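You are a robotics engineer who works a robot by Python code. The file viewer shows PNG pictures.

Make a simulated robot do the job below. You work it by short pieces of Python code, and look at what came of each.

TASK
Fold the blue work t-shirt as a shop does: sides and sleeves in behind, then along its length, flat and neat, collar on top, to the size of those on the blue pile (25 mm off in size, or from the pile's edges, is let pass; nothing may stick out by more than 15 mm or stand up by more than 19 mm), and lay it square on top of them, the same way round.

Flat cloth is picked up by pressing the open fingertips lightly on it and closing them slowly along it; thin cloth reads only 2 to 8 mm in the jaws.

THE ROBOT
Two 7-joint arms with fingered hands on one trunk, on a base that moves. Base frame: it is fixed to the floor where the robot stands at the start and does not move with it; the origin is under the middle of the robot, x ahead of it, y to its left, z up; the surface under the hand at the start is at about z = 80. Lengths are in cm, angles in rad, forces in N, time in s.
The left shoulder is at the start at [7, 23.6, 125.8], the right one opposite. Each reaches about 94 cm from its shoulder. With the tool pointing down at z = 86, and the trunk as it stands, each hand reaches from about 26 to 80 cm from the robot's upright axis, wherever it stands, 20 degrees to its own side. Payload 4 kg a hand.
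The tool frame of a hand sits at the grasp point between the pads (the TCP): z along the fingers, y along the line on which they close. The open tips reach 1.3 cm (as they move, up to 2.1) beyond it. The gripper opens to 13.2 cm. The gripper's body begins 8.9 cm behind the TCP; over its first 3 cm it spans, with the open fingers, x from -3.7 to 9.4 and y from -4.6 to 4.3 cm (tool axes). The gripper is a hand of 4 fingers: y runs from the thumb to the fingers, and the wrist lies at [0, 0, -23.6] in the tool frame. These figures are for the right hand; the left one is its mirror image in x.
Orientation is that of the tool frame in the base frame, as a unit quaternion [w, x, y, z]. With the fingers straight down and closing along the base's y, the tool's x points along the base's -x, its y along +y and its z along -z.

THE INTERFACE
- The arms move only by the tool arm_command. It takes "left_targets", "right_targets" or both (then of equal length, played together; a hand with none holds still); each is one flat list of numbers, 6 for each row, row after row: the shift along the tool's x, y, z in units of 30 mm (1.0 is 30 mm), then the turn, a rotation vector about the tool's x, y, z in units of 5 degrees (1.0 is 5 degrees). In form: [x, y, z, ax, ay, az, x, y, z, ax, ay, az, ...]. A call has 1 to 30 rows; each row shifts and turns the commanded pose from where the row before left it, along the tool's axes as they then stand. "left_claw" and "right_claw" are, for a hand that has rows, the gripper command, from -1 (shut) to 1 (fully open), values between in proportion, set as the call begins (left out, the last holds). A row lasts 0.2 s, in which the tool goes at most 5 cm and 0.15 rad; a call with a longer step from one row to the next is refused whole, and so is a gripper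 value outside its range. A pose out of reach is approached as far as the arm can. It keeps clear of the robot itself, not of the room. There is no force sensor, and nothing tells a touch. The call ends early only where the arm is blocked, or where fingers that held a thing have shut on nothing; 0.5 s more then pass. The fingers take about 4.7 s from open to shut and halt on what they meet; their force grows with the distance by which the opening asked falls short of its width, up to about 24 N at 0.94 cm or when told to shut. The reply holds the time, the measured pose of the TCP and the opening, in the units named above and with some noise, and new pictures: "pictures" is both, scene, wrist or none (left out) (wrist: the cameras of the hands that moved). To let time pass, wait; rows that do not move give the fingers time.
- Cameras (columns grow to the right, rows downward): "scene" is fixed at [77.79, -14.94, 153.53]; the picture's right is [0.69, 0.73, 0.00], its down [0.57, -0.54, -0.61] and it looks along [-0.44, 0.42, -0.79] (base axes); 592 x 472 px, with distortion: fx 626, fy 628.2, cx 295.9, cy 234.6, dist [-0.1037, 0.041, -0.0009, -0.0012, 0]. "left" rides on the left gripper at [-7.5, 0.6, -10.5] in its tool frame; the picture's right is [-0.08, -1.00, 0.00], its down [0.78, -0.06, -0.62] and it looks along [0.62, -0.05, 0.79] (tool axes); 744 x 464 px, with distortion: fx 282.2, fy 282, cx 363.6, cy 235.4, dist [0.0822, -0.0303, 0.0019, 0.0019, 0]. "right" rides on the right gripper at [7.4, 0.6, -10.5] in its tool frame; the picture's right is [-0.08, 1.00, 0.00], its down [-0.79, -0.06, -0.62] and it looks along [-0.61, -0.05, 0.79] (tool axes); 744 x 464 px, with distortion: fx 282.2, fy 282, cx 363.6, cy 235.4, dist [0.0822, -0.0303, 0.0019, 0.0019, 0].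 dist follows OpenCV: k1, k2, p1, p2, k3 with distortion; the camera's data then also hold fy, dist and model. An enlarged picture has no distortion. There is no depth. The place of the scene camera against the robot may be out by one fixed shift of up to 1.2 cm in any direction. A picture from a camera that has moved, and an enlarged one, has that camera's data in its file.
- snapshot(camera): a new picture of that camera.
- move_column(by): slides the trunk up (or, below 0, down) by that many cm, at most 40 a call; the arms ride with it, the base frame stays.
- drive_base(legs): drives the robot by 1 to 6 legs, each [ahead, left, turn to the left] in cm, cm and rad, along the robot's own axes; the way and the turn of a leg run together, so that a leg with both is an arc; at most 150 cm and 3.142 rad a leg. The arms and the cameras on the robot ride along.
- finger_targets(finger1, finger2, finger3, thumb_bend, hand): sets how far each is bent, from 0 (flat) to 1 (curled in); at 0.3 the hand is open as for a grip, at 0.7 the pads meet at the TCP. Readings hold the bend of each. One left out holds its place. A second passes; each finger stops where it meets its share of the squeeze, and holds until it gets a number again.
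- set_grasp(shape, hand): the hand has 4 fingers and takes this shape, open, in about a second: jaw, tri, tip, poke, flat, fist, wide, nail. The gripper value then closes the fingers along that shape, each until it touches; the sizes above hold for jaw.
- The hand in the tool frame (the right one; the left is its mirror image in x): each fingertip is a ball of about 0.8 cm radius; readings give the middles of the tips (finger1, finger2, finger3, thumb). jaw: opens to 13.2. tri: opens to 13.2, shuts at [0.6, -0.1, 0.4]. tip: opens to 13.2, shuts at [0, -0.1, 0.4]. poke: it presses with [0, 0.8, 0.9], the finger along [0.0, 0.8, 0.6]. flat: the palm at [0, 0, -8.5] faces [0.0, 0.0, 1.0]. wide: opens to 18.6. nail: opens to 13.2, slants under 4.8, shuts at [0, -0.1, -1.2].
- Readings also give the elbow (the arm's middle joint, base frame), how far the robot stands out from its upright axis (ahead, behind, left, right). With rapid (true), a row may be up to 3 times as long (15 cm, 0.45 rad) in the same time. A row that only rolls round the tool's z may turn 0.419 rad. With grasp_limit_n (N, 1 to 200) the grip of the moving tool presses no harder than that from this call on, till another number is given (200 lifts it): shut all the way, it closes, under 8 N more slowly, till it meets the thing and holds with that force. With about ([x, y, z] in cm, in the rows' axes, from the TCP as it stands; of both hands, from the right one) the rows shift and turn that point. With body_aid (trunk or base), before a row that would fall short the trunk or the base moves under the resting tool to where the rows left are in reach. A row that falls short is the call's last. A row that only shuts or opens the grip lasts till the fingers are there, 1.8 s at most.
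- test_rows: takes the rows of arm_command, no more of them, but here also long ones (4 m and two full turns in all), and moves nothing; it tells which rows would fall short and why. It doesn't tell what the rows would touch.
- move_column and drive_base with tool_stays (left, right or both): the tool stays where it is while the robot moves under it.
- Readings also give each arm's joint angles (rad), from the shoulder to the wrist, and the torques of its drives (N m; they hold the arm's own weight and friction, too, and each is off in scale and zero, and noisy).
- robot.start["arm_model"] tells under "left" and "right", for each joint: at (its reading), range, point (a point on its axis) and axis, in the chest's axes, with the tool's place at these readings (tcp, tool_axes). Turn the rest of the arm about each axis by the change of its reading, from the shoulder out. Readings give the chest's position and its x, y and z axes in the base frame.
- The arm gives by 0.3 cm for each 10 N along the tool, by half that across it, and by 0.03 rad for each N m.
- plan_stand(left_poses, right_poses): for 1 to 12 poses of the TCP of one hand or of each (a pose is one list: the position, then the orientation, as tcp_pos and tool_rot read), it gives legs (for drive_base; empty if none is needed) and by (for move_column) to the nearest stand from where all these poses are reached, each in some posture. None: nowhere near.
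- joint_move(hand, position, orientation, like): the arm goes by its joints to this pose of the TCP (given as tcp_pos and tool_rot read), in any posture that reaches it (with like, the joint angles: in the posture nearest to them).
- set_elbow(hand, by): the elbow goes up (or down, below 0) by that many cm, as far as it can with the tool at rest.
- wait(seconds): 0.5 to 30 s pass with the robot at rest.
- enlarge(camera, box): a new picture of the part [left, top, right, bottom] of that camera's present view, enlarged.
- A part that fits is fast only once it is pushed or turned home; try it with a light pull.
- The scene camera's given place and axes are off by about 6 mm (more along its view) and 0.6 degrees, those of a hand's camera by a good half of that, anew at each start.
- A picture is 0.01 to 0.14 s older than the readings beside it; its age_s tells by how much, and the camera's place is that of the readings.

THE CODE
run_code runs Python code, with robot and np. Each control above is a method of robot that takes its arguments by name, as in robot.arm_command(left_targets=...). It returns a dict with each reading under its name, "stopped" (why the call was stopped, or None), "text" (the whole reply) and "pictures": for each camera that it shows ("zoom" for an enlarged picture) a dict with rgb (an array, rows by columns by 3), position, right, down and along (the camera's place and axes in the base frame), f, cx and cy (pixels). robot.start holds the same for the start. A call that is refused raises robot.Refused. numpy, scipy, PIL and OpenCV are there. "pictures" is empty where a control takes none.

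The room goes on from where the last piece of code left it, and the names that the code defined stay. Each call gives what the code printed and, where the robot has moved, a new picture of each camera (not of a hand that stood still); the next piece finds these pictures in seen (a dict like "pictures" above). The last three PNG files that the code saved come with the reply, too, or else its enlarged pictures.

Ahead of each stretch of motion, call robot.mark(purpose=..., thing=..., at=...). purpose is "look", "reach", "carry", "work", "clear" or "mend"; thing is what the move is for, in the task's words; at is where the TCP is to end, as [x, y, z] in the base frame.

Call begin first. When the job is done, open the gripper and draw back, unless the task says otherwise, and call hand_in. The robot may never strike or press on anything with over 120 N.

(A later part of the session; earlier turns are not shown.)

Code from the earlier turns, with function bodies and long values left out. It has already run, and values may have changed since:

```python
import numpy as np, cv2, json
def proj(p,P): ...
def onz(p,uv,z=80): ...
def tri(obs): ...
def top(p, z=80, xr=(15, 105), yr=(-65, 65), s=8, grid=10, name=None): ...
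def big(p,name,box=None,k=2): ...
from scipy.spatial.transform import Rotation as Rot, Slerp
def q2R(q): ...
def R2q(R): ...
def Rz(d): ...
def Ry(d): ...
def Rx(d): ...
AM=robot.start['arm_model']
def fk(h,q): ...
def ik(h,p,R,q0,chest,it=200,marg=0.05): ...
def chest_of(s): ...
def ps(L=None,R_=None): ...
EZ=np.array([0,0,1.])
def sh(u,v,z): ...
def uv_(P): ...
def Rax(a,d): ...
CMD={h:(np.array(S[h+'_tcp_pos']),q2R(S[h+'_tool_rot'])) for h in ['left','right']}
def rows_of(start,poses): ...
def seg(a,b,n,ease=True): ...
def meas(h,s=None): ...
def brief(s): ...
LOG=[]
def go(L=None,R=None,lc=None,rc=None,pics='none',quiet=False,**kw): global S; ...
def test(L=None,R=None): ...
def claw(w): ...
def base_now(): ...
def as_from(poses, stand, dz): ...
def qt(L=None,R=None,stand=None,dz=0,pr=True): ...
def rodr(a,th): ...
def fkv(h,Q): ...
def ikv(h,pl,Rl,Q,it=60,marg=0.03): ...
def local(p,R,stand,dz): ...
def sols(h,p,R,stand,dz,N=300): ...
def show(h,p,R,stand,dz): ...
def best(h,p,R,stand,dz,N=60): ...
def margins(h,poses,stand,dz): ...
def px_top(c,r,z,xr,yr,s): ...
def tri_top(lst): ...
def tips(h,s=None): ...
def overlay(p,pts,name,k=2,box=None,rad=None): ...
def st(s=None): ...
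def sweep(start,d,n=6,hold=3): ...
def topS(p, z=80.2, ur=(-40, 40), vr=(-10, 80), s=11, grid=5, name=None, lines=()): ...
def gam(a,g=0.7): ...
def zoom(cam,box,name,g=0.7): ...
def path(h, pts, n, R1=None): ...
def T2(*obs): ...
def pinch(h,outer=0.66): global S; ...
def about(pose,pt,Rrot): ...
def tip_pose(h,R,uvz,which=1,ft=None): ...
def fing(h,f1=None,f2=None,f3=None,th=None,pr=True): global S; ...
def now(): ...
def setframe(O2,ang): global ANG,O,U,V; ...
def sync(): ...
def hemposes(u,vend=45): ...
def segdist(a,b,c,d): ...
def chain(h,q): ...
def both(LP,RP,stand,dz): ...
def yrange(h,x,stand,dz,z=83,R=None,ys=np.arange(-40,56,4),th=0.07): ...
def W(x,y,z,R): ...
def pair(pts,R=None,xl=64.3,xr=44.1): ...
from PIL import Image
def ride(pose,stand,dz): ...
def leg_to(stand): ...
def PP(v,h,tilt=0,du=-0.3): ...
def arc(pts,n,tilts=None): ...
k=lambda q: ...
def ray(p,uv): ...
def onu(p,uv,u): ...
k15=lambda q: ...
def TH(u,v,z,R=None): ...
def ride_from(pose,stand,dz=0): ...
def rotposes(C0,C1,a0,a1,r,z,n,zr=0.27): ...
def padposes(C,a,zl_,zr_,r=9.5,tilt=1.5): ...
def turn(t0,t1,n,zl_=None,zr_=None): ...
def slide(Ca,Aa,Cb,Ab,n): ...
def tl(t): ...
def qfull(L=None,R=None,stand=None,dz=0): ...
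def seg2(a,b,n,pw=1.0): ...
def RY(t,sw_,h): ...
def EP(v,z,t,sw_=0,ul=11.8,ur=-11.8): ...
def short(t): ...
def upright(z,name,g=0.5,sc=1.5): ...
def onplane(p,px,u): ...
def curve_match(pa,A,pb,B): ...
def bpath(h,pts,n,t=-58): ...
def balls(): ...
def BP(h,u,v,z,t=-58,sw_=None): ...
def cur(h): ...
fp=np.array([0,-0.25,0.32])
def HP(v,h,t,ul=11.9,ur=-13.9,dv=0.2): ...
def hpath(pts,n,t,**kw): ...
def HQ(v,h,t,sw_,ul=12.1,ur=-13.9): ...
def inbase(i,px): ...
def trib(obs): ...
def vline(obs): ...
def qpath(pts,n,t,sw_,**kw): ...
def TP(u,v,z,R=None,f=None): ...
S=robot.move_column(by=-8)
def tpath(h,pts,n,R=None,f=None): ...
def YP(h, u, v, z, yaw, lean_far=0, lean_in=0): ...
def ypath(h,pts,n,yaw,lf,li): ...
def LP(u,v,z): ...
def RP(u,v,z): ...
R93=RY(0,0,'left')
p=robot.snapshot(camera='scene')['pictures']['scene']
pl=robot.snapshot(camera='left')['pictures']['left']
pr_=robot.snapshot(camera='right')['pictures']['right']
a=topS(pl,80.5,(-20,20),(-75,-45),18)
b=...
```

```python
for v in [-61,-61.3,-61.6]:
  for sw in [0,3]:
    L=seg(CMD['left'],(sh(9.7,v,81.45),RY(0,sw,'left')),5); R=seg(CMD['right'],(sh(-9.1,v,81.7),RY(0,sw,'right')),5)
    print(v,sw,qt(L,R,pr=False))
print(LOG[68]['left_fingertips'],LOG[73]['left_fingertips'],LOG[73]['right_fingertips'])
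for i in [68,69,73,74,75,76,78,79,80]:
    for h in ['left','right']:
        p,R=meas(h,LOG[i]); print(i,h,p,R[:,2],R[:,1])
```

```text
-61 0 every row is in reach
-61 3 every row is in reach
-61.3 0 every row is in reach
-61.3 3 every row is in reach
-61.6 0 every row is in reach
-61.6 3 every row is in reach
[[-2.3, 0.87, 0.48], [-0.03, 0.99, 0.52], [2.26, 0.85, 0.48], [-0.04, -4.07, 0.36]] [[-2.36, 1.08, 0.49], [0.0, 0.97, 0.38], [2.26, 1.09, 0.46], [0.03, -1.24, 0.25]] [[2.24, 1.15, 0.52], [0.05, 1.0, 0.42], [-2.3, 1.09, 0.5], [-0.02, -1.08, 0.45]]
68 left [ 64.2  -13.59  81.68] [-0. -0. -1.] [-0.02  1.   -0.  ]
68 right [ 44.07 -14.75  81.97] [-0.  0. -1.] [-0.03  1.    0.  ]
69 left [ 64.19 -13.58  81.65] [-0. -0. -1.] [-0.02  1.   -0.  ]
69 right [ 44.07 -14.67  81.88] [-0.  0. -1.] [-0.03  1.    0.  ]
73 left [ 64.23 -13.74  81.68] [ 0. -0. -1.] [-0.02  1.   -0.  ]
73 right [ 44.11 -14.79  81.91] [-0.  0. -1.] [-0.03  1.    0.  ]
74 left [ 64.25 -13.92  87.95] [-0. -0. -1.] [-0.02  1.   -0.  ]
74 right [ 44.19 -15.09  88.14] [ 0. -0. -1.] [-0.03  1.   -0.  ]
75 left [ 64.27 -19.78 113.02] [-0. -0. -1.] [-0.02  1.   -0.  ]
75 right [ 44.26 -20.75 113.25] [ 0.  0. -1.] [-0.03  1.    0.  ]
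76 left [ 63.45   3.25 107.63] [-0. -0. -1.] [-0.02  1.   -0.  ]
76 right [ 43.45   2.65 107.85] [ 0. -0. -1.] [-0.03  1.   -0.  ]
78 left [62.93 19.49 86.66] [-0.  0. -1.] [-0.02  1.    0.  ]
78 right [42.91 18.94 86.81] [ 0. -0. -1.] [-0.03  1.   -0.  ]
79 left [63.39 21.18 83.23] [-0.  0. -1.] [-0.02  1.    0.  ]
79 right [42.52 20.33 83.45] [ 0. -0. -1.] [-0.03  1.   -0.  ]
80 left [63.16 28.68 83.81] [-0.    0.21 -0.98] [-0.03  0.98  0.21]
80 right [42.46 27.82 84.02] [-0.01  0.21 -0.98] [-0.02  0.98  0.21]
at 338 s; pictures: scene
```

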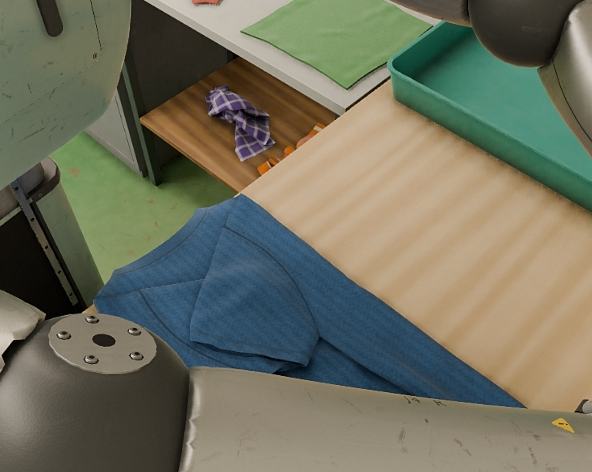

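```python
PL=sh(9.7,-61.25,81.55); PR=sh(-9.1,-61.3,81.8)
robot.mark(purpose='reach',thing='hem of the blue work t-shirt',at=[float(x) for x in (PL+PR)/2])
fing('left',0.69,0.69,0.69,0.51); fing('right',0.69,0.69,0.69,0.51)
L=seg(CMD['left'],(PL,R93),6); R=seg(CMD['right'],(PR,R93),6)
t=qt(L,R)
if 'every row' in t:
    go(L,R); st(); balls()
    pl=robot.snapshot(camera='left')['pictures']['left']; pr_=robot.snapshot(camera='right')['pictures']['right']
    Image.fromarray(np.vstack([gam(pl['rgb'],0.7),gam(pr_['rgb'],0.7)])).save('t2.png')
```

```text
left t 339.2 [0.69, 0.69, 0.69, 0.51] [[-2.29, 0.97, 0.41], [-0.01, 0.99, 0.47], [2.31, 1.0, 0.47], [0.02, -4.15, 0.35]] None
right t 340.3 [0.69, 0.69, 0.69, 0.51] [[2.32, 0.96, 0.49], [0.03, 0.95, 0.56], [-2.27, 0.97, 0.61], [0.01, -4.09, 0.43]] None
(np.float64(22.44), np.float64(-8.16), np.float64(9.11002894258009)) 0 right hand would fall short: row 6 (row 6: joint 3 at its end (1 is at the shoulder); short by 0.7 cm and 0.0 rad; another posture of the arm reaches the last pose
at 340 s; pictures: scene, right, left
```

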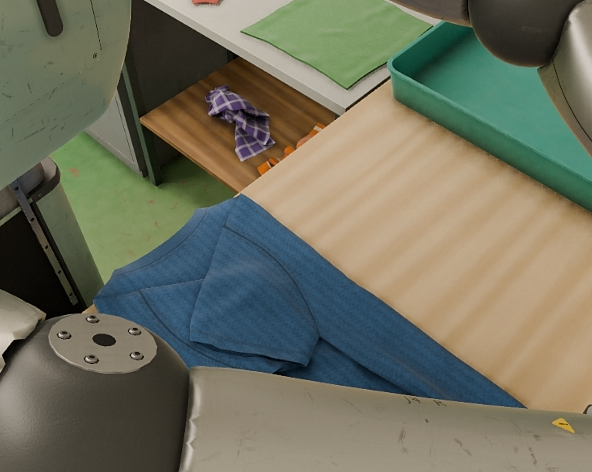

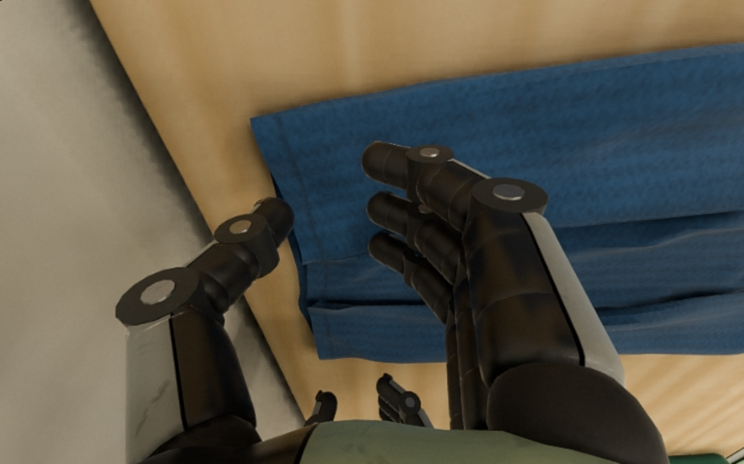

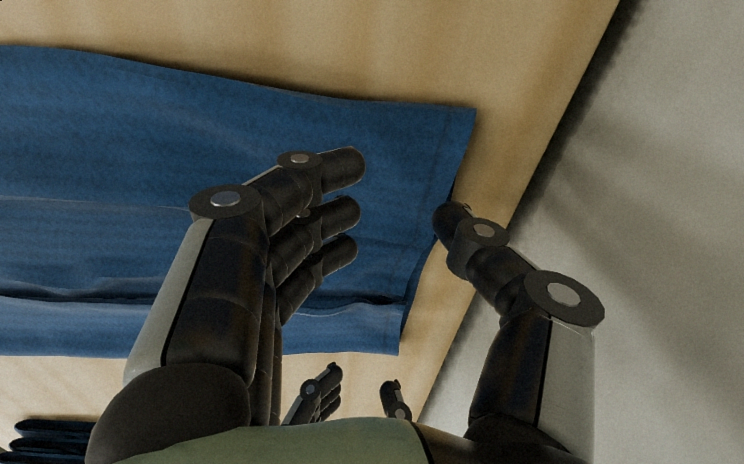

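```python
for n in [3,4,5]:
  for zz in [81.8,81.6]:
    L=seg(CMD['left'],(PL,R93),n); R=seg(CMD['right'],(sh(-9.1,-61.3,zz),R93),n)
    print(n,zz,qt(L,R,pr=False)[:120])
    L2=L+seg(L[-1],(sh(10.2,-60.5,88),R93),5); R2=R+seg(R[-1],(sh(-9.6,-60.5,88.2),R93),5)
    print('   +lift',qt(L2,R2,pr=False)[:160])
for dz in [-2,-4,2]:
    L=seg(CMD['left'],(PL,R93),6); R=seg(CMD['right'],(PR,R93),6)
    print(dz,best('right',PR,R93,(22.44,-8.16,9.11),5+dz)[:2])
print(best('right',PR,R93,(22.44,-8.16,9.11),5)[:3])
```

```text
3 81.8 every row is in reach
   +lift every row is in reach
3 81.6 right hand would fall short: row 3 (row 3: joint 3 at its end (1 is at the shoulder); short by 0.7 cm and 0.0 rad; anoth
   +lift right hand would fall short: row 3 (row 3: joint 3 at its end (1 is at the shoulder); short by 0.7 cm and 0.0 rad; another posture of the arm reaches the last p
4 81.8 every row is in reach
   +lift every row is in reach
4 81.6 right hand would fall short: row 4 (row 4: joint 3 at its end (1 is at the shoulder); short by 0.9 cm and 0.0 rad; anoth
   +lift right hand would fall short: row 4 (row 4: joint 3 at its end (1 is at the shoulder); short by 0.9 cm and 0.0 rad; another posture of the arm reaches the last p
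5 81.8 every row is in reach
   +lift every row is in reach
5 81.6 right hand would fall short: row 5 (row 5: joint 3 at its end (1 is at the shoulder); short by 0.8 cm and 0.0 rad; anoth
   +lift right hand would fall short: row 5 (row 5: joint 3 at its end (1 is at the shoulder); short by 0.8 cm and 0.0 rad; another posture of the arm reaches the last p
-2 (np.float64(0.05572576997881512), array([ 1.41, -0.35, -2.5 ,  0.4 , -0.98,  0.7 , -0.42]))
-4 (np.float64(0.10346346057043376), array([ 1.5 , -0.3 , -2.45,  0.55, -0.97,  0.66, -0.37]))
2 (np.float64(-0.19606226359232565), array([ 1.12, -0.27, -0.49,  0.1 , -0.77, -1.1 , -1.87]))
(np.float64(8.881784197001252e-15), array([ 0.85, -0.4 , -0.22,  0.55,  0.7 , -1.44,  3.  ]), array([ 32.54,  -9.47, -18.43]))
at 340 s; pictures: scene
```

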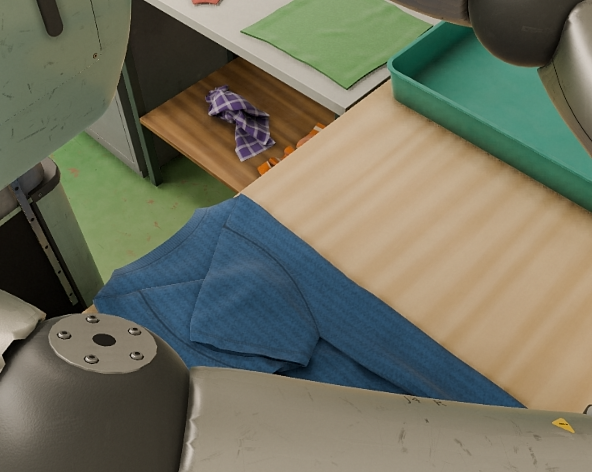

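```python
S=robot.move_column(by=-3); LOG.append(S)
for h in ['left','right']: CMD[h]=(CMD[h][0]-3*EZ,CMD[h][1])
brief(S); print(S['chest position'])
L=seg(CMD['left'],(PL,R93),4); R=seg(CMD['right'],(PR,R93),4)
t=qt(L,R)
if 'every row' in t:
    go(L,R); st(); balls()
    pl=robot.snapshot(camera='left')['pictures']['left']; pr_=robot.snapshot(camera='right')['pictures']['right']
    Image.fromarray(np.vstack([gam(pl['rgb'],0.7),gam(pr_['rgb'],0.7)])).save('t2.png')
```

```text
t 341.4 stopped None base [22.44, -8.16, 0.159] chest z 127.71
  left [84.92 22.09 83.9 ] err [ 0.06  0.05 -0.1 ] rot err [0.1 0.1 0.1] w 4.07 bend [0.69, 0.69, 0.69, 0.51]
     q [1.47, 0.293, -1.852, 0.843, -1.271, 0.129, -1.089] tq [33.22, -1.28, 4.29, -1.28, 0.0, 0.07, 0.0] elb [58.0, 28.3, 123.4]
  right [85.81  2.94 83.99] err [-0.05 -0.13 -0.01] rot err [-0.2 -0.   0.1] w 4.03 bend [0.69, 0.69, 0.69, 0.51]
     q [1.529, -0.225, -2.218, 0.642, -1.117, 0.464, -0.476] tq [22.81, -2.59, 4.11, -2.34, 0.13, 0.02, -0.02] elb [64.22, -15.3, 124.39]
[22.92, -8.19, 127.71]
(np.float64(22.44), np.float64(-8.16), np.float64(9.11002894258009)) 0 every row is in reach
t 342.5 stopped None base [22.43, -8.16, 0.159] chest z 127.74
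  left [85.86 22.22 81.7 ] err [0.05 0.03 0.15] rot err [0.1 0.1 0.1] w 4.01 bend [0.69, 0.69, 0.69, 0.51]
     q [1.426, 0.209, -1.899, 0.668, -1.232, 0.183, -1.157] tq [31.01, -1.06, 3.01, -1.73, 0.57, -0.1, 0.0] elb [58.6, 25.5, 121.8]
  right [86.79  3.35 82.01] err [-0.05 -0.07  0.21] rot err [-0.2 -0.   0.1] w 4.01 bend [0.69, 0.69, 0.69, 0.51]
     q [1.436, -0.349, -2.442, 0.393, -1.04, 0.672, -0.478] tq [19.74, -2.46, 2.48, -2.85, 0.45, -0.37, 0.03] elb [61.79, -12.09, 121.09]
left cmd z 81.55 z 81.70 tips z [81.25 81.23 81.23 81.34] ft [ 0.9   0.45  0.99  0.47  1.    0.47 -4.15  0.35] w 4.01 tq [31.01, -1.06, 3.01, -1.73, 0.57, -0.1, 0.0]
right cmd z 81.80 z 82.01 tips z [81.45 81.51 81.39 81.58] ft [ 0.92  0.57  0.94  0.5   0.97  0.61 -4.09  0.43] w 4.01 tq [19.74, -2.46, 2.48, -2.85, 0.45, -0.37, 0.03]
left [[11.99, -60.4, 81.25], [9.73, -60.31, 81.23], [7.41, -60.31, 81.23], [9.71, -65.45, 81.34]]
right [[-11.51, -60.33, 81.45], [-9.18, -60.3, 81.51], [-6.9, -60.27, 81.39], [-9.17, -65.33, 81.58]]
at 343 s; pictures: scene, right, left, t2.png
```

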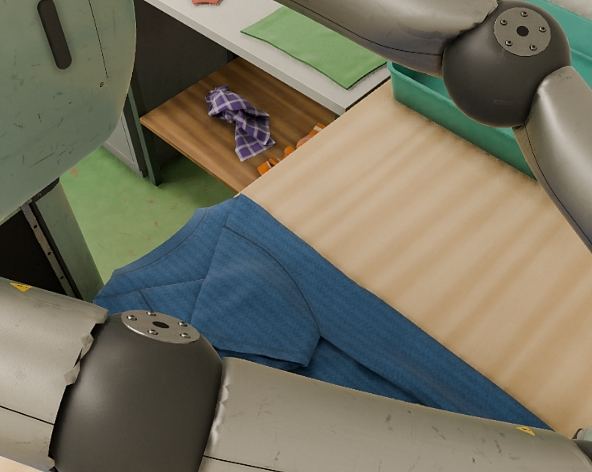

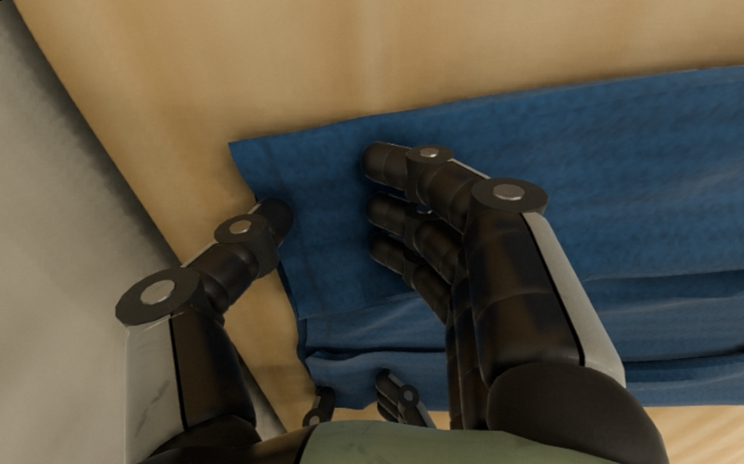

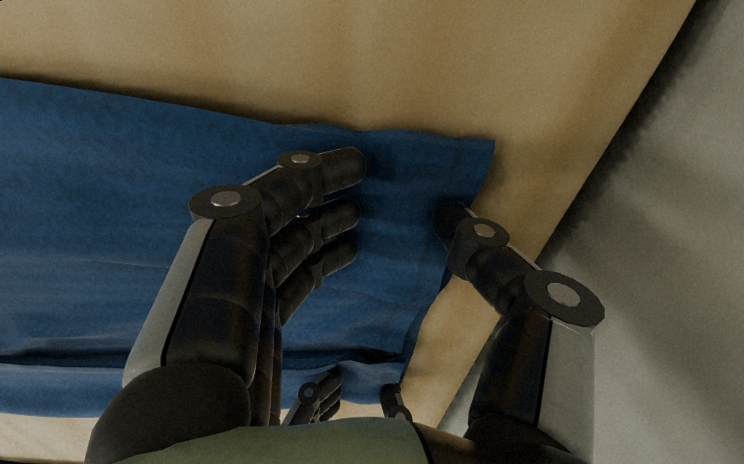

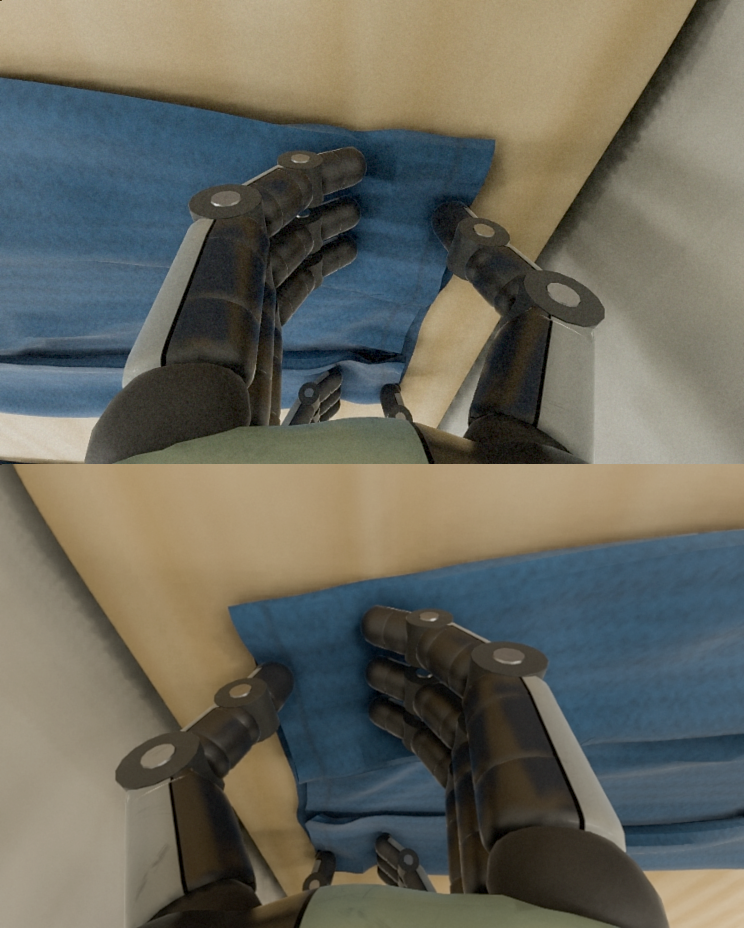

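```python
zl=zoom('left',[330,110,530,330],'z1.png',0.6); zr=zoom('right',[200,110,400,330],'z2.png',0.6)
z3=zoom('left',[270,320,450,440],'z3.png',0.6)
```

```text
at 343 s; pictures: z1.png, z2.png, z3.png
```

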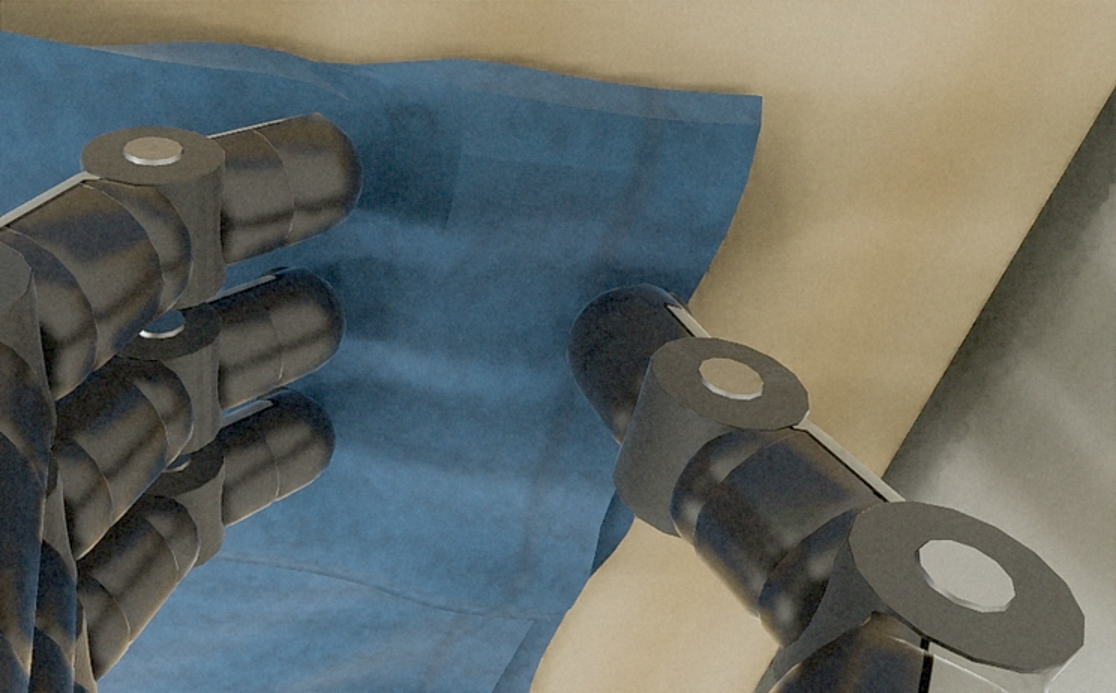

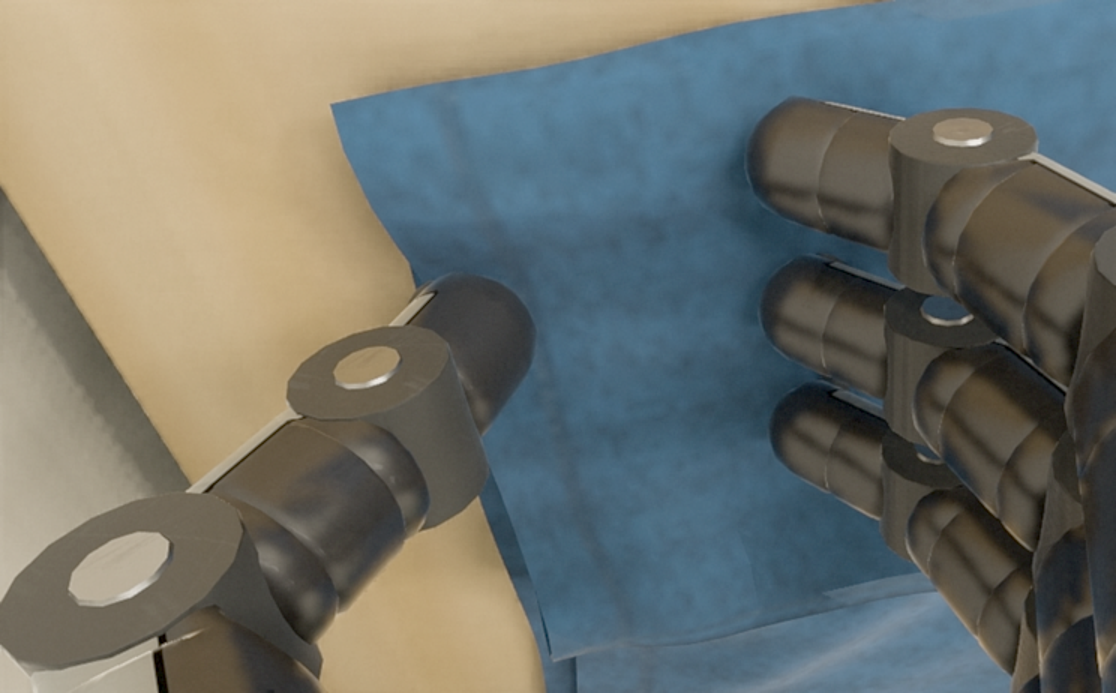

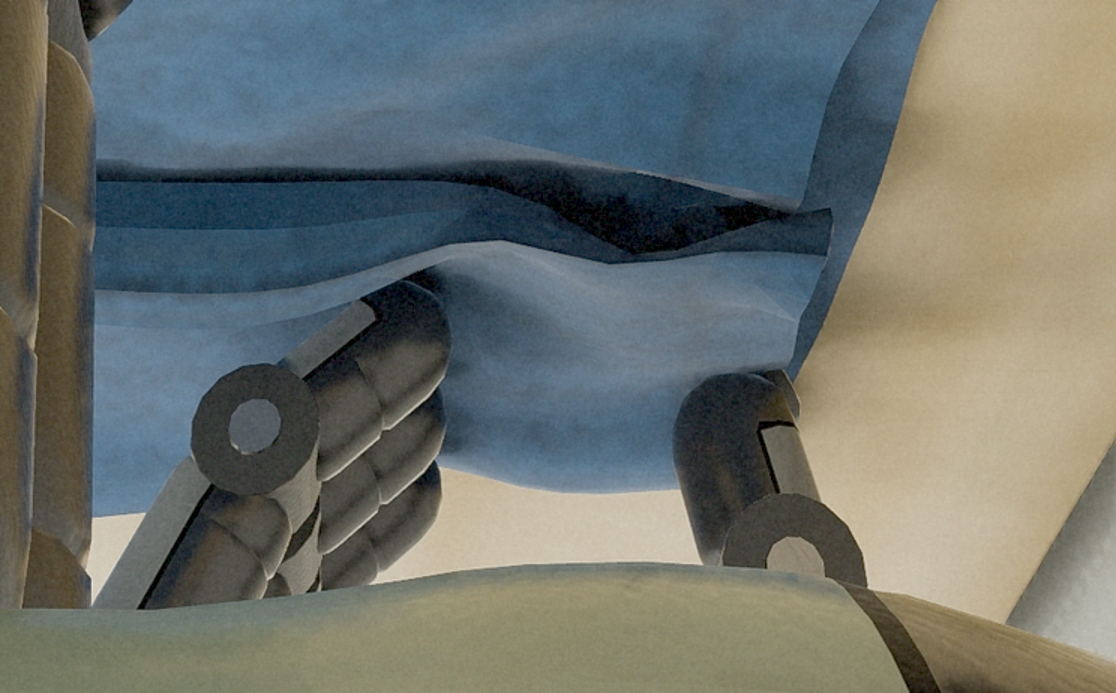

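```python
robot.mark(purpose='work',thing='pinch the hem of the blue work t-shirt',at=[float(x) for x in (PL+PR)/2])
L=[(PL-0.17*EZ,R93)]; R=[(PR-0.12*EZ,R93)]
t=qt(L,R)
if 'every row' in t:
    go(L,R,quiet=True); st()
    fing('left',None,None,None,0.70); fing('right',None,None,None,0.70); st()
    pl=robot.snapshot(camera='left')['pictures']['left']; pr_=robot.snapshot(camera='right')['pictures']['right']
    zl=zoom('left',[290,110,510,330],'z1.png',0.6); zr=zoom('right',[220,110,440,330],'z2.png',0.6)
```

```text
(np.float64(22.43), np.float64(-8.16), np.float64(9.11002894258009)) 0 every row is in reach
left cmd z 81.38 z 81.67 tips z [81.22 81.2  81.2  81.32] ft [ 0.9   0.45  0.99  0.47  1.    0.47 -4.15  0.35] w 4.0 tq [29.22, -0.95, 2.85, -1.54, 0.5, -0.05, -0.01]
right cmd z 81.68 z 81.98 tips z [81.42 81.48 81.36 81.55] ft [ 0.92  0.57  0.94  0.5   0.97  0.61 -4.09  0.43] w 4.0 tq [18.77, -3.0, 1.84, -2.6, 0.52, -0.5, 0.08]
left t 344.2 [0.69, 0.69, 0.69, 0.68] [[-2.3, 0.98, 0.48], [-0.01, 0.99, 0.47], [2.31, 1.0, 0.47], [0.02, -1.48, 0.47]] None
right t 345.3 [0.69, 0.68, 0.69, 0.69] [[2.34, 0.92, 0.57], [0.05, 0.96, 0.6], [-2.26, 0.93, 0.54], [0.08, -1.24, 0.5]] None
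left cmd z 81.38 z 81.72 tips z [81.23 81.24 81.24 81.36] ft [ 0.98  0.48  0.99  0.47  1.    0.47 -1.31  0.37] w 1.76 tq [25.37, -0.07, 2.21, 0.34, -0.89, 0.2, 0.01]
right cmd z 81.68 z 82.00 tips z [81.43 81.4  81.45 81.51] ft [ 0.92  0.57  0.96  0.6   0.93  0.54 -1.24  0.5 ] w 1.75 tq [17.86, -3.06, 1.77, -1.67, 0.08, 0.17, 0.09]
at 346 s; pictures: scene, right, left, z1.png, z2.png
```

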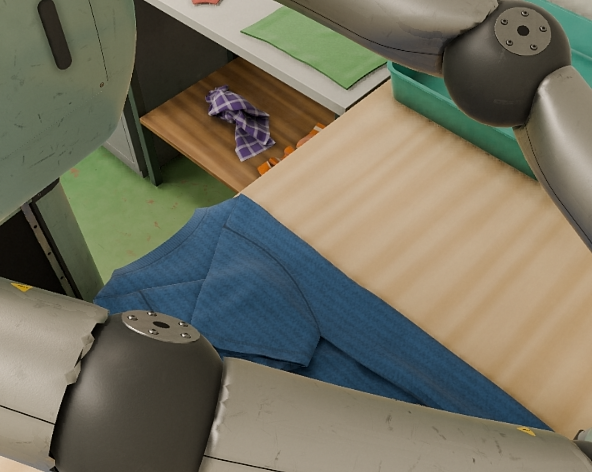

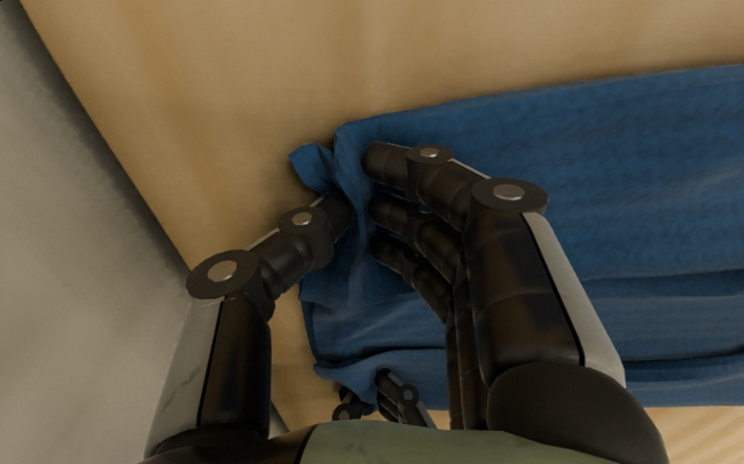

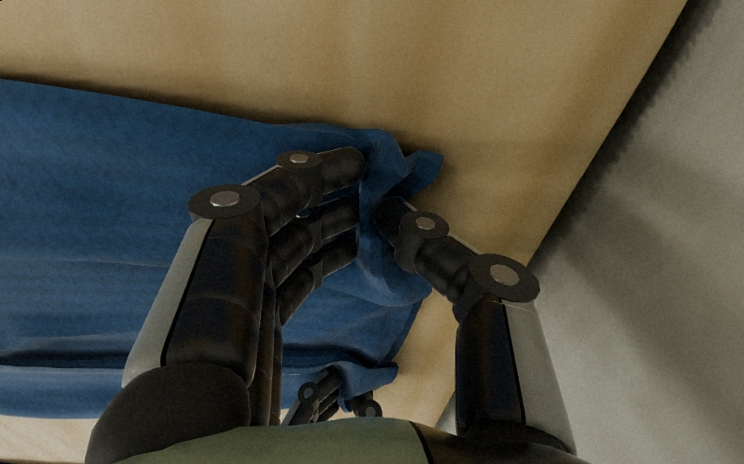

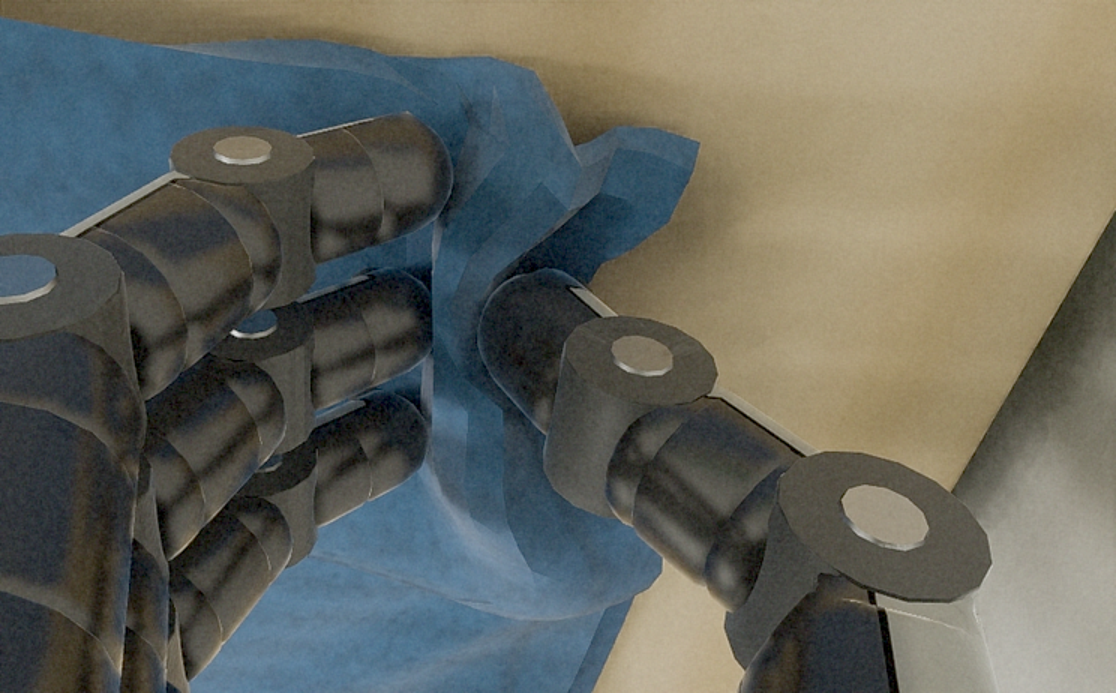

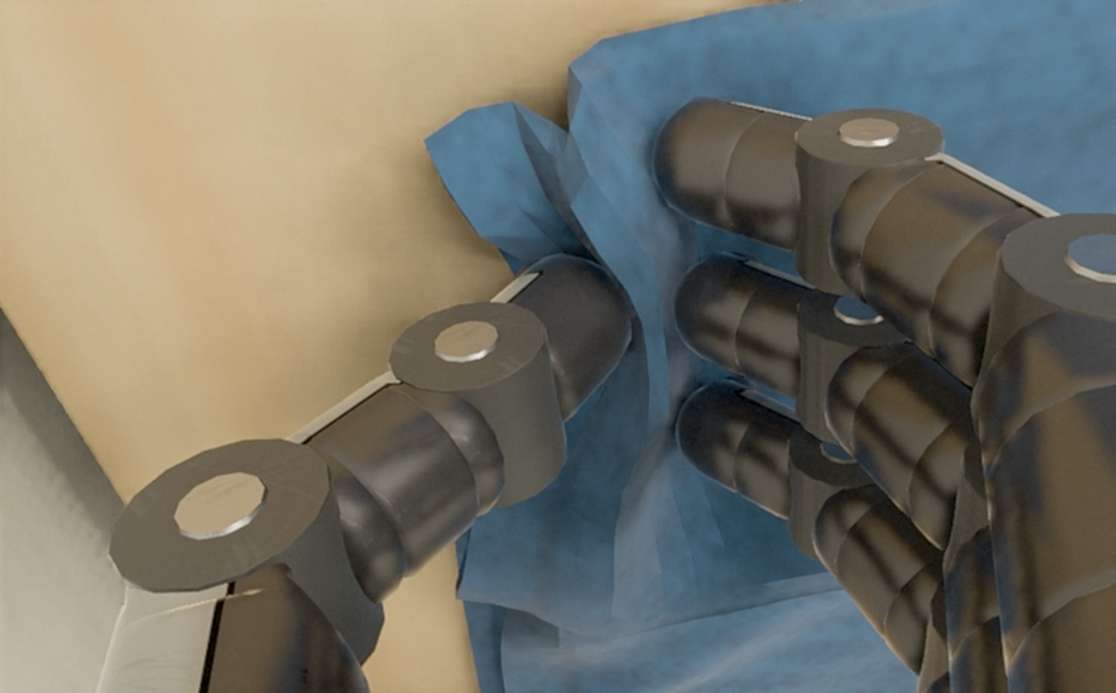

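```python
def HP(v,h,t,sw_,ul=9.7,ur=-10.1): return HQ(v,h,t,sw_,ul,ur)
def fpath(pts,n):
    # pts: (v,h,tilt,swing,ul,ur); smooth both-hand path from the commanded poses
    from scipy.interpolate import CubicSpline
    out=[]
    P=[HP(*q) for q in pts]
    for k,h in enumerate(['left','right']):
        Rs_=[CMD[h][1]]+[p[k][1] for p in P]
        Q=np.array([CMD[h][0]+CMD[h][1]@fp]+[p[k][0]+p[k][1]@fp for p in P])
        W=np.array([Rot.from_matrix(R@Rs_[0].T).as_rotvec() for R in Rs_])
        if k==0:
            d=np.r_[0,np.cumsum(np.linalg.norm(np.diff(Q,axis=0),axis=1)+6*np.linalg.norm(np.diff(W,axis=0),axis=1)+1e-6)]; d/=d[-1]
        cs=CubicSpline(d,np.c_[Q,W],bc_type='natural'); o=[]
        for i in range(1,n+1):
            t=i/n; t=0.5*t+0.5*(3*t*t-2*t**3); x=cs(t); R=Rot.from_rotvec(x[3:]).as_matrix()@Rs_[0]; o.append((x[:3]-R@fp,R))
        out.append(o)
    return out
A=[(-60.6,3.6,0,0,9.8,-9.4),(-57.5,7.9,0,0,9.9,-9.7),(-53.7,12.7,-3,0,9.9,-9.9),(-49.6,17.6,-7,0,9.8,-10),(-45.7,22.1,-10,0,9.8,-10)]
LA,RA=fpath(A,16); qt(LA,RA)
for stand,dz in [((22.44,-8.16,9.1),2),((22.44,-8.16,9.1),13),((8,-6,6),13),((8,-6,6),2)]:
    ps=[HP(*q) for q in [A[-1],(-41.6,26,-17,7),(-33.5,28.3,-25,15)]]
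    print(stand,dz,np.round(both([p[0] for p in ps],[p[1] for p in ps],stand,dz),2).tolist())
for stand,dz in [((-22,6.9,3),13)]:
    ps=[HP(*q) for q in [(-33.5,28.3,-25,15),(-22.7,26.3,-25,15),(-16.5,20.5,-25,10),(-9.4,10.6,-28,4),(-6.5,6,-30,0),(-4.5,2,-30,0),(-1,2,-30,0),(-1,3,-55,22)]]
    print(stand,dz,np.round(both([p[0] for p in ps],[p[1] for p in ps],stand,dz),2).tolist())
for i in range(102,111): print(i,LOG[i]['robot x, y, heading'],LOG[i]['chest position'],LOG[i]['left_joint angles'],LOG[i]['right_joint angles'])
```

```text
(np.float64(22.44), np.float64(-8.16), np.float64(9.11002894258009)) 0 every row is in reach
(22.44, -8.16, 9.1) 2 [[0.35, 0.45, 19.77], [0.22, 0.4, 22.07], [-1.0, 0.07, -1.0]]
(22.44, -8.16, 9.1) 13 [[0.4, 0.41, 19.8], [0.26, 0.45, 22.07], [-1.0, 0.12, -1.0]]
(8, -6, 6) 13 [[0.41, 0.37, 18.99], [0.46, 0.49, 22.07], [0.34, 0.44, 24.62]]
(8, -6, 6) 2 [[0.35, 0.37, 17.93], [0.41, 0.47, 22.07], [0.3, 0.41, 24.62]]
(-22, 6.9, 3) 13 [[0.58, 0.56, 24.62], [0.63, 0.6, 24.62], [0.6, 0.59, 23.04], [0.59, 0.61, 21.1], [0.63, 0.63, 19.8], [0.81, 0.79, 19.8], [0.72, 0.71, 19.8], [0.75, 0.74, 26.78]]
102 [-22.16, 6.9, 0.046] [-21.75, 6.93, 138.77] [0.731, 0.841, -2.033, 1.937, 0.871, -0.585, -2.054] [0.805, 0.86, -2.112, 1.922, 0.866, -0.546, -2.0]
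103 [-22.16, 6.9, 0.046] [-21.34, 6.98, 138.66] [1.587, 0.541, -1.621, 1.199, -0.955, 0.072, -0.963] [1.641, 0.527, -1.721, 1.176, -0.902, 0.143, -0.942]
104 [-22.16, 6.9, 0.046] [-21.76, 6.91, 138.64] [0.724, 0.831, -2.03, 1.85, 0.84, -0.527, -1.991] [0.794, 0.846, -2.11, 1.848, 0.846, -0.515, -1.95]
105 [-22.16, 6.9, 0.046] [-21.35, 6.94, 138.71] [1.604, 0.442, -1.585, 1.086, -1.073, -0.021, -0.983] [1.665, 0.438, -1.707, 1.091, -1.014, 0.061, -0.939]
106 [8.19, -5.6, 0.104] [8.58, -5.84, 138.77] [1.541, 1.274, -1.48, 2.281, -1.15, -0.155, -0.705] [1.684, 0.492, -1.609, 2.232, -1.339, -0.389, 0.131]
107 [8.18, -5.59, 0.104] [8.78, -5.83, 138.7] [1.531, 0.66, -1.602, 1.346, -1.302, -0.044, -0.953] [1.665, 0.208, -1.84, 1.285, -1.185, 0.04, -0.433]
108 [22.44, -8.16, 0.159] [22.83, -8.18, 138.74] [1.515, 0.953, -1.599, 1.913, -1.314, -0.12, -0.742] [1.665, 0.321, -1.785, 1.857, -1.271, -0.15, 0.047]
109 [22.44, -8.16, 0.159] [23.02, -8.19, 138.7] [1.314, 0.269, -1.883, 0.689, -1.131, 0.115, -1.187] [1.34, -0.115, -2.07, 0.63, -1.089, 0.218, -0.613]
110 [22.44, -8.16, 0.159] [23.01, -8.17, 138.7] [1.258, 0.274, -1.88, 0.674, -0.99, 0.066, -1.196] [1.281, -0.136, -2.107, 0.571, -0.984, 0.143, -0.611]
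at 346 s; pictures: scene
```

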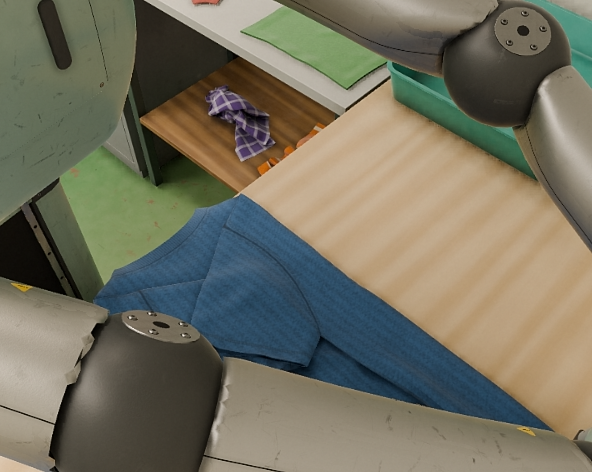

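```python
for q in [(-43,24.8,-17,7),(-41.6,26,-17,7),(-41.6,26,-25,7),(-41.6,26,-22,12),(-40.5,26.8,-20,8)]:
    p=HP(*q)
    print(q,[np.round(both([p[0]],[p[1]],stand,dz),2).tolist() for stand,dz in [((22.44,-8.16,9.1),2),((8,-6,6),2),((-22,6.9,3),2),((-22,6.9,3),13)]])
    A2=A+[q+(9.8,-10)] if q[0]>-42 else A[:-1]+[q+(9.8,-10)]
    LA,RA=fpath(A2,18); print('    ',qt(LA,RA,pr=False)[:150], '| far:',qt([p[0]],[p[1]],stand=(-22,6.9,3),pr=False)[:200])
```

```text
(-43, 24.8, -17, 7) [[[0.27, 0.44, 22.07]], [[0.43, 0.48, 22.07]], [[-1, -1, -1]], [[-1, -1, -1]]]
     every row is in reach | far: left hand would fall short: row 1 (row 1: joint 7 at its end (1 is at the shoulder); short by 13.0 cm and 0.122 rad; no clear posture reaches the last pose from here; it  || right hand would fall shor
(-41.6, 26, -17, 7) [[[0.22, 0.4, 22.07]], [[0.43, 0.43, 22.07]], [[-1, -1, -1]], [[-1, -1, -1]]]
     every row is in reach | far: left hand would fall short: row 1 (row 1: joint 7 at its end (1 is at the shoulder); short by 10.4 cm and 0.105 rad; no clear posture reaches the last pose from here; it  || right hand would fall shor
(-41.6, 26, -25, 7) [[[0.12, 0.32, 22.07]], [[0.43, 0.49, 22.07]], [[-1, -1, -1]], [[-1, -1, -1]]]
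     every row is in reach | far: left hand would fall short: row 1 (row 1: joint 7 at its end (1 is at the shoulder); short by 3.4 cm and 0.035 rad; no clear posture reaches the last pose from here; it d || right hand would fall shor
(-41.6, 26, -22, 12) [[[0.18, 0.3, 23.68]], [[0.48, 0.52, 23.68]], [[-1, -1, -1]], [[-1, -1, -1]]]
     every row is in reach | far: left hand would fall short: row 1 (row 1: joint 7 at its end (1 is at the shoulder); short by 6.2 cm and 0.07 rad; no clear posture reaches the last pose from here; it do || right hand would fall shor
(-40.5, 26.8, -20, 8) [[[0.15, 0.34, 22.39]], [[0.42, 0.44, 22.39]], [[-1, -1, -1]], [[-1, -1, -1]]]
     every row is in reach | far: left hand would fall short: row 1 (row 1: joint 7 at its end (1 is at the shoulder); short by 5.4 cm and 0.07 rad; no clear posture reaches the last pose from here; it do || right hand would fall shor
at 346 s; pictures: scene
```

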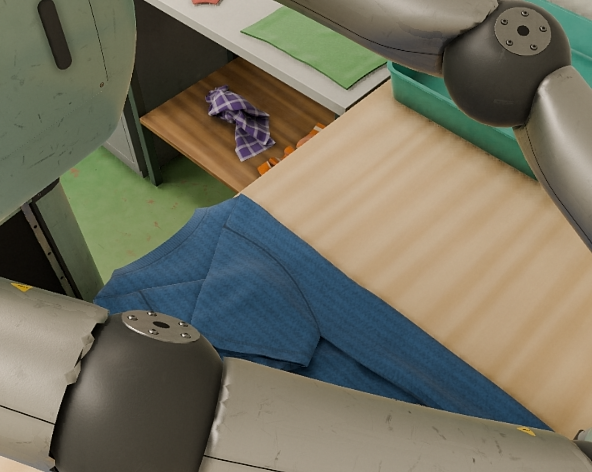

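```python
A2=A[:-1]+[(-45.7,22.1,-14,5,9.8,-10),(-41.6,26,-22,11,9.8,-10)]
LA,RA=fpath(A2,20)
t=qt(LA,RA)
if 'every row' in t:
    robot.mark(purpose='work',thing='fold the hem of the blue work t-shirt up to the shoulders',at=[float(x) for x in (LA[-1][0]+RA[-1][0])/2])
    fing('left',0.68,0.74,0.68,0.74); fing('right',0.68,0.74,0.68,0.74)
    go(LA,RA); st()
    for h in ['left','right']:
        q=ride(CMD[h],(8,-6,6),0); print(h,uv_(q[0]+q[1]@fp))
```

```text
(np.float64(22.44), np.float64(-8.16), np.float64(9.11002894258009)) 0 every row is in reach
left t 346.5 [0.69, 0.7, 0.69, 0.69] [[-2.26, 1.02, 0.45], [0.02, 0.93, 0.46], [2.29, 1.06, 0.48], [0.05, -0.98, 0.3]] None
right t 347.4 [0.69, 0.69, 0.69, 0.69] [[2.27, 1.01, 0.37], [-0.01, 1.16, 0.43], [-2.3, 1.03, 0.51], [0.04, -1.03, 0.32]] None
t 352.6 stopped None base [22.44, -8.16, 0.159] chest z 127.81
  left [ 65.86  21.38 106.22] err [ 0.03  0.07 -0.18] rot err [0.1 0.1 0.1] w 1.64 bend [0.68, 0.7, 0.68, 0.69]
     q [2.059, 1.15, -1.864, 2.344, -1.197, 0.002, -0.501] tq [17.1, -7.97, 6.45, -2.09, 0.84, -0.21, -0.02] elb [36.11, 48.5, 135.0]
  right [ 66.85   1.38 106.5 ] err [-0.02 -0.03 -0.05] rot err [-0.3  0.3 -0. ] w 1.66 bend [0.68, 0.69, 0.68, 0.69]
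     q [2.044, 0.241, -1.758, 2.176, -1.248, -0.087, 0.445] tq [15.94, 0.65, 7.9, -1.34, 0.11, -0.45, -0.01] elb [64.4, -30.88, 143.01]
left cmd z 106.40 z 106.22 tips z [104.84 105.46 105.79 106.32] ft [ 1.2   0.59  0.93  0.46  1.06  0.48 -0.98  0.3 ] w 1.64 tq [17.1, -7.97, 6.45, -2.09, 0.84, -0.21, -0.02]
right cmd z 106.55 z 106.50 tips z [105.28 105.66 106.04 106.64] ft [ 1.05  0.49  1.04  0.51  1.07  0.5  -1.    0.26] w 1.66 tq [15.94, 0.65, 7.9, -1.34, 0.11, -0.45, -0.01]
left [ 10.22 -28.7 ]
right [ -9.55 -27.62]
at 353 s; pictures: scene, right, left
```

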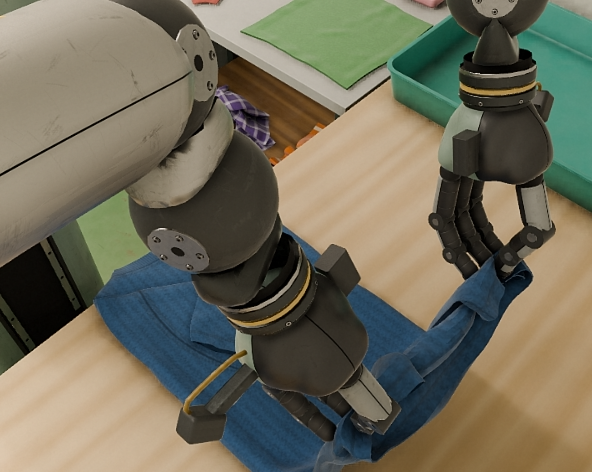

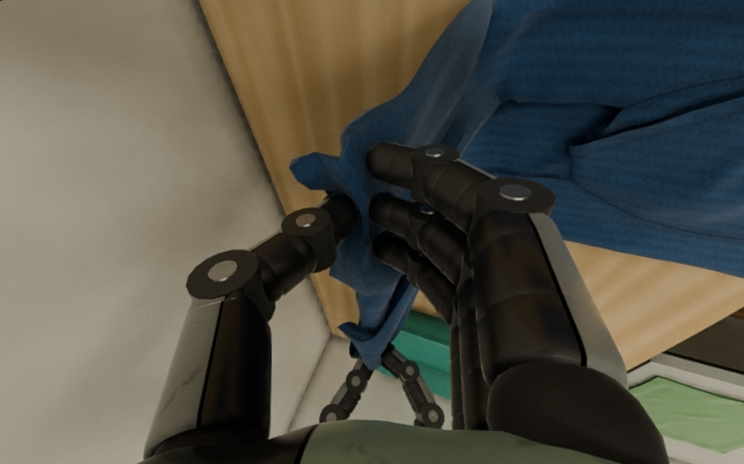

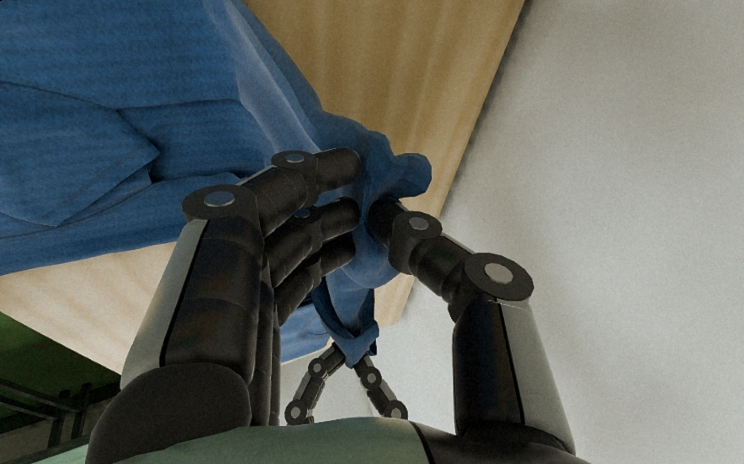

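```python
zoom('scene',[300,220,560,472],'z1.png',0.6); zoom('left',[180,0,460,400],'z2.png',0.6); zoom('right',[270,0,550,400],'z3.png',0.6)
```

```text
at 353 s; pictures: z1.png, z2.png, z3.png
```

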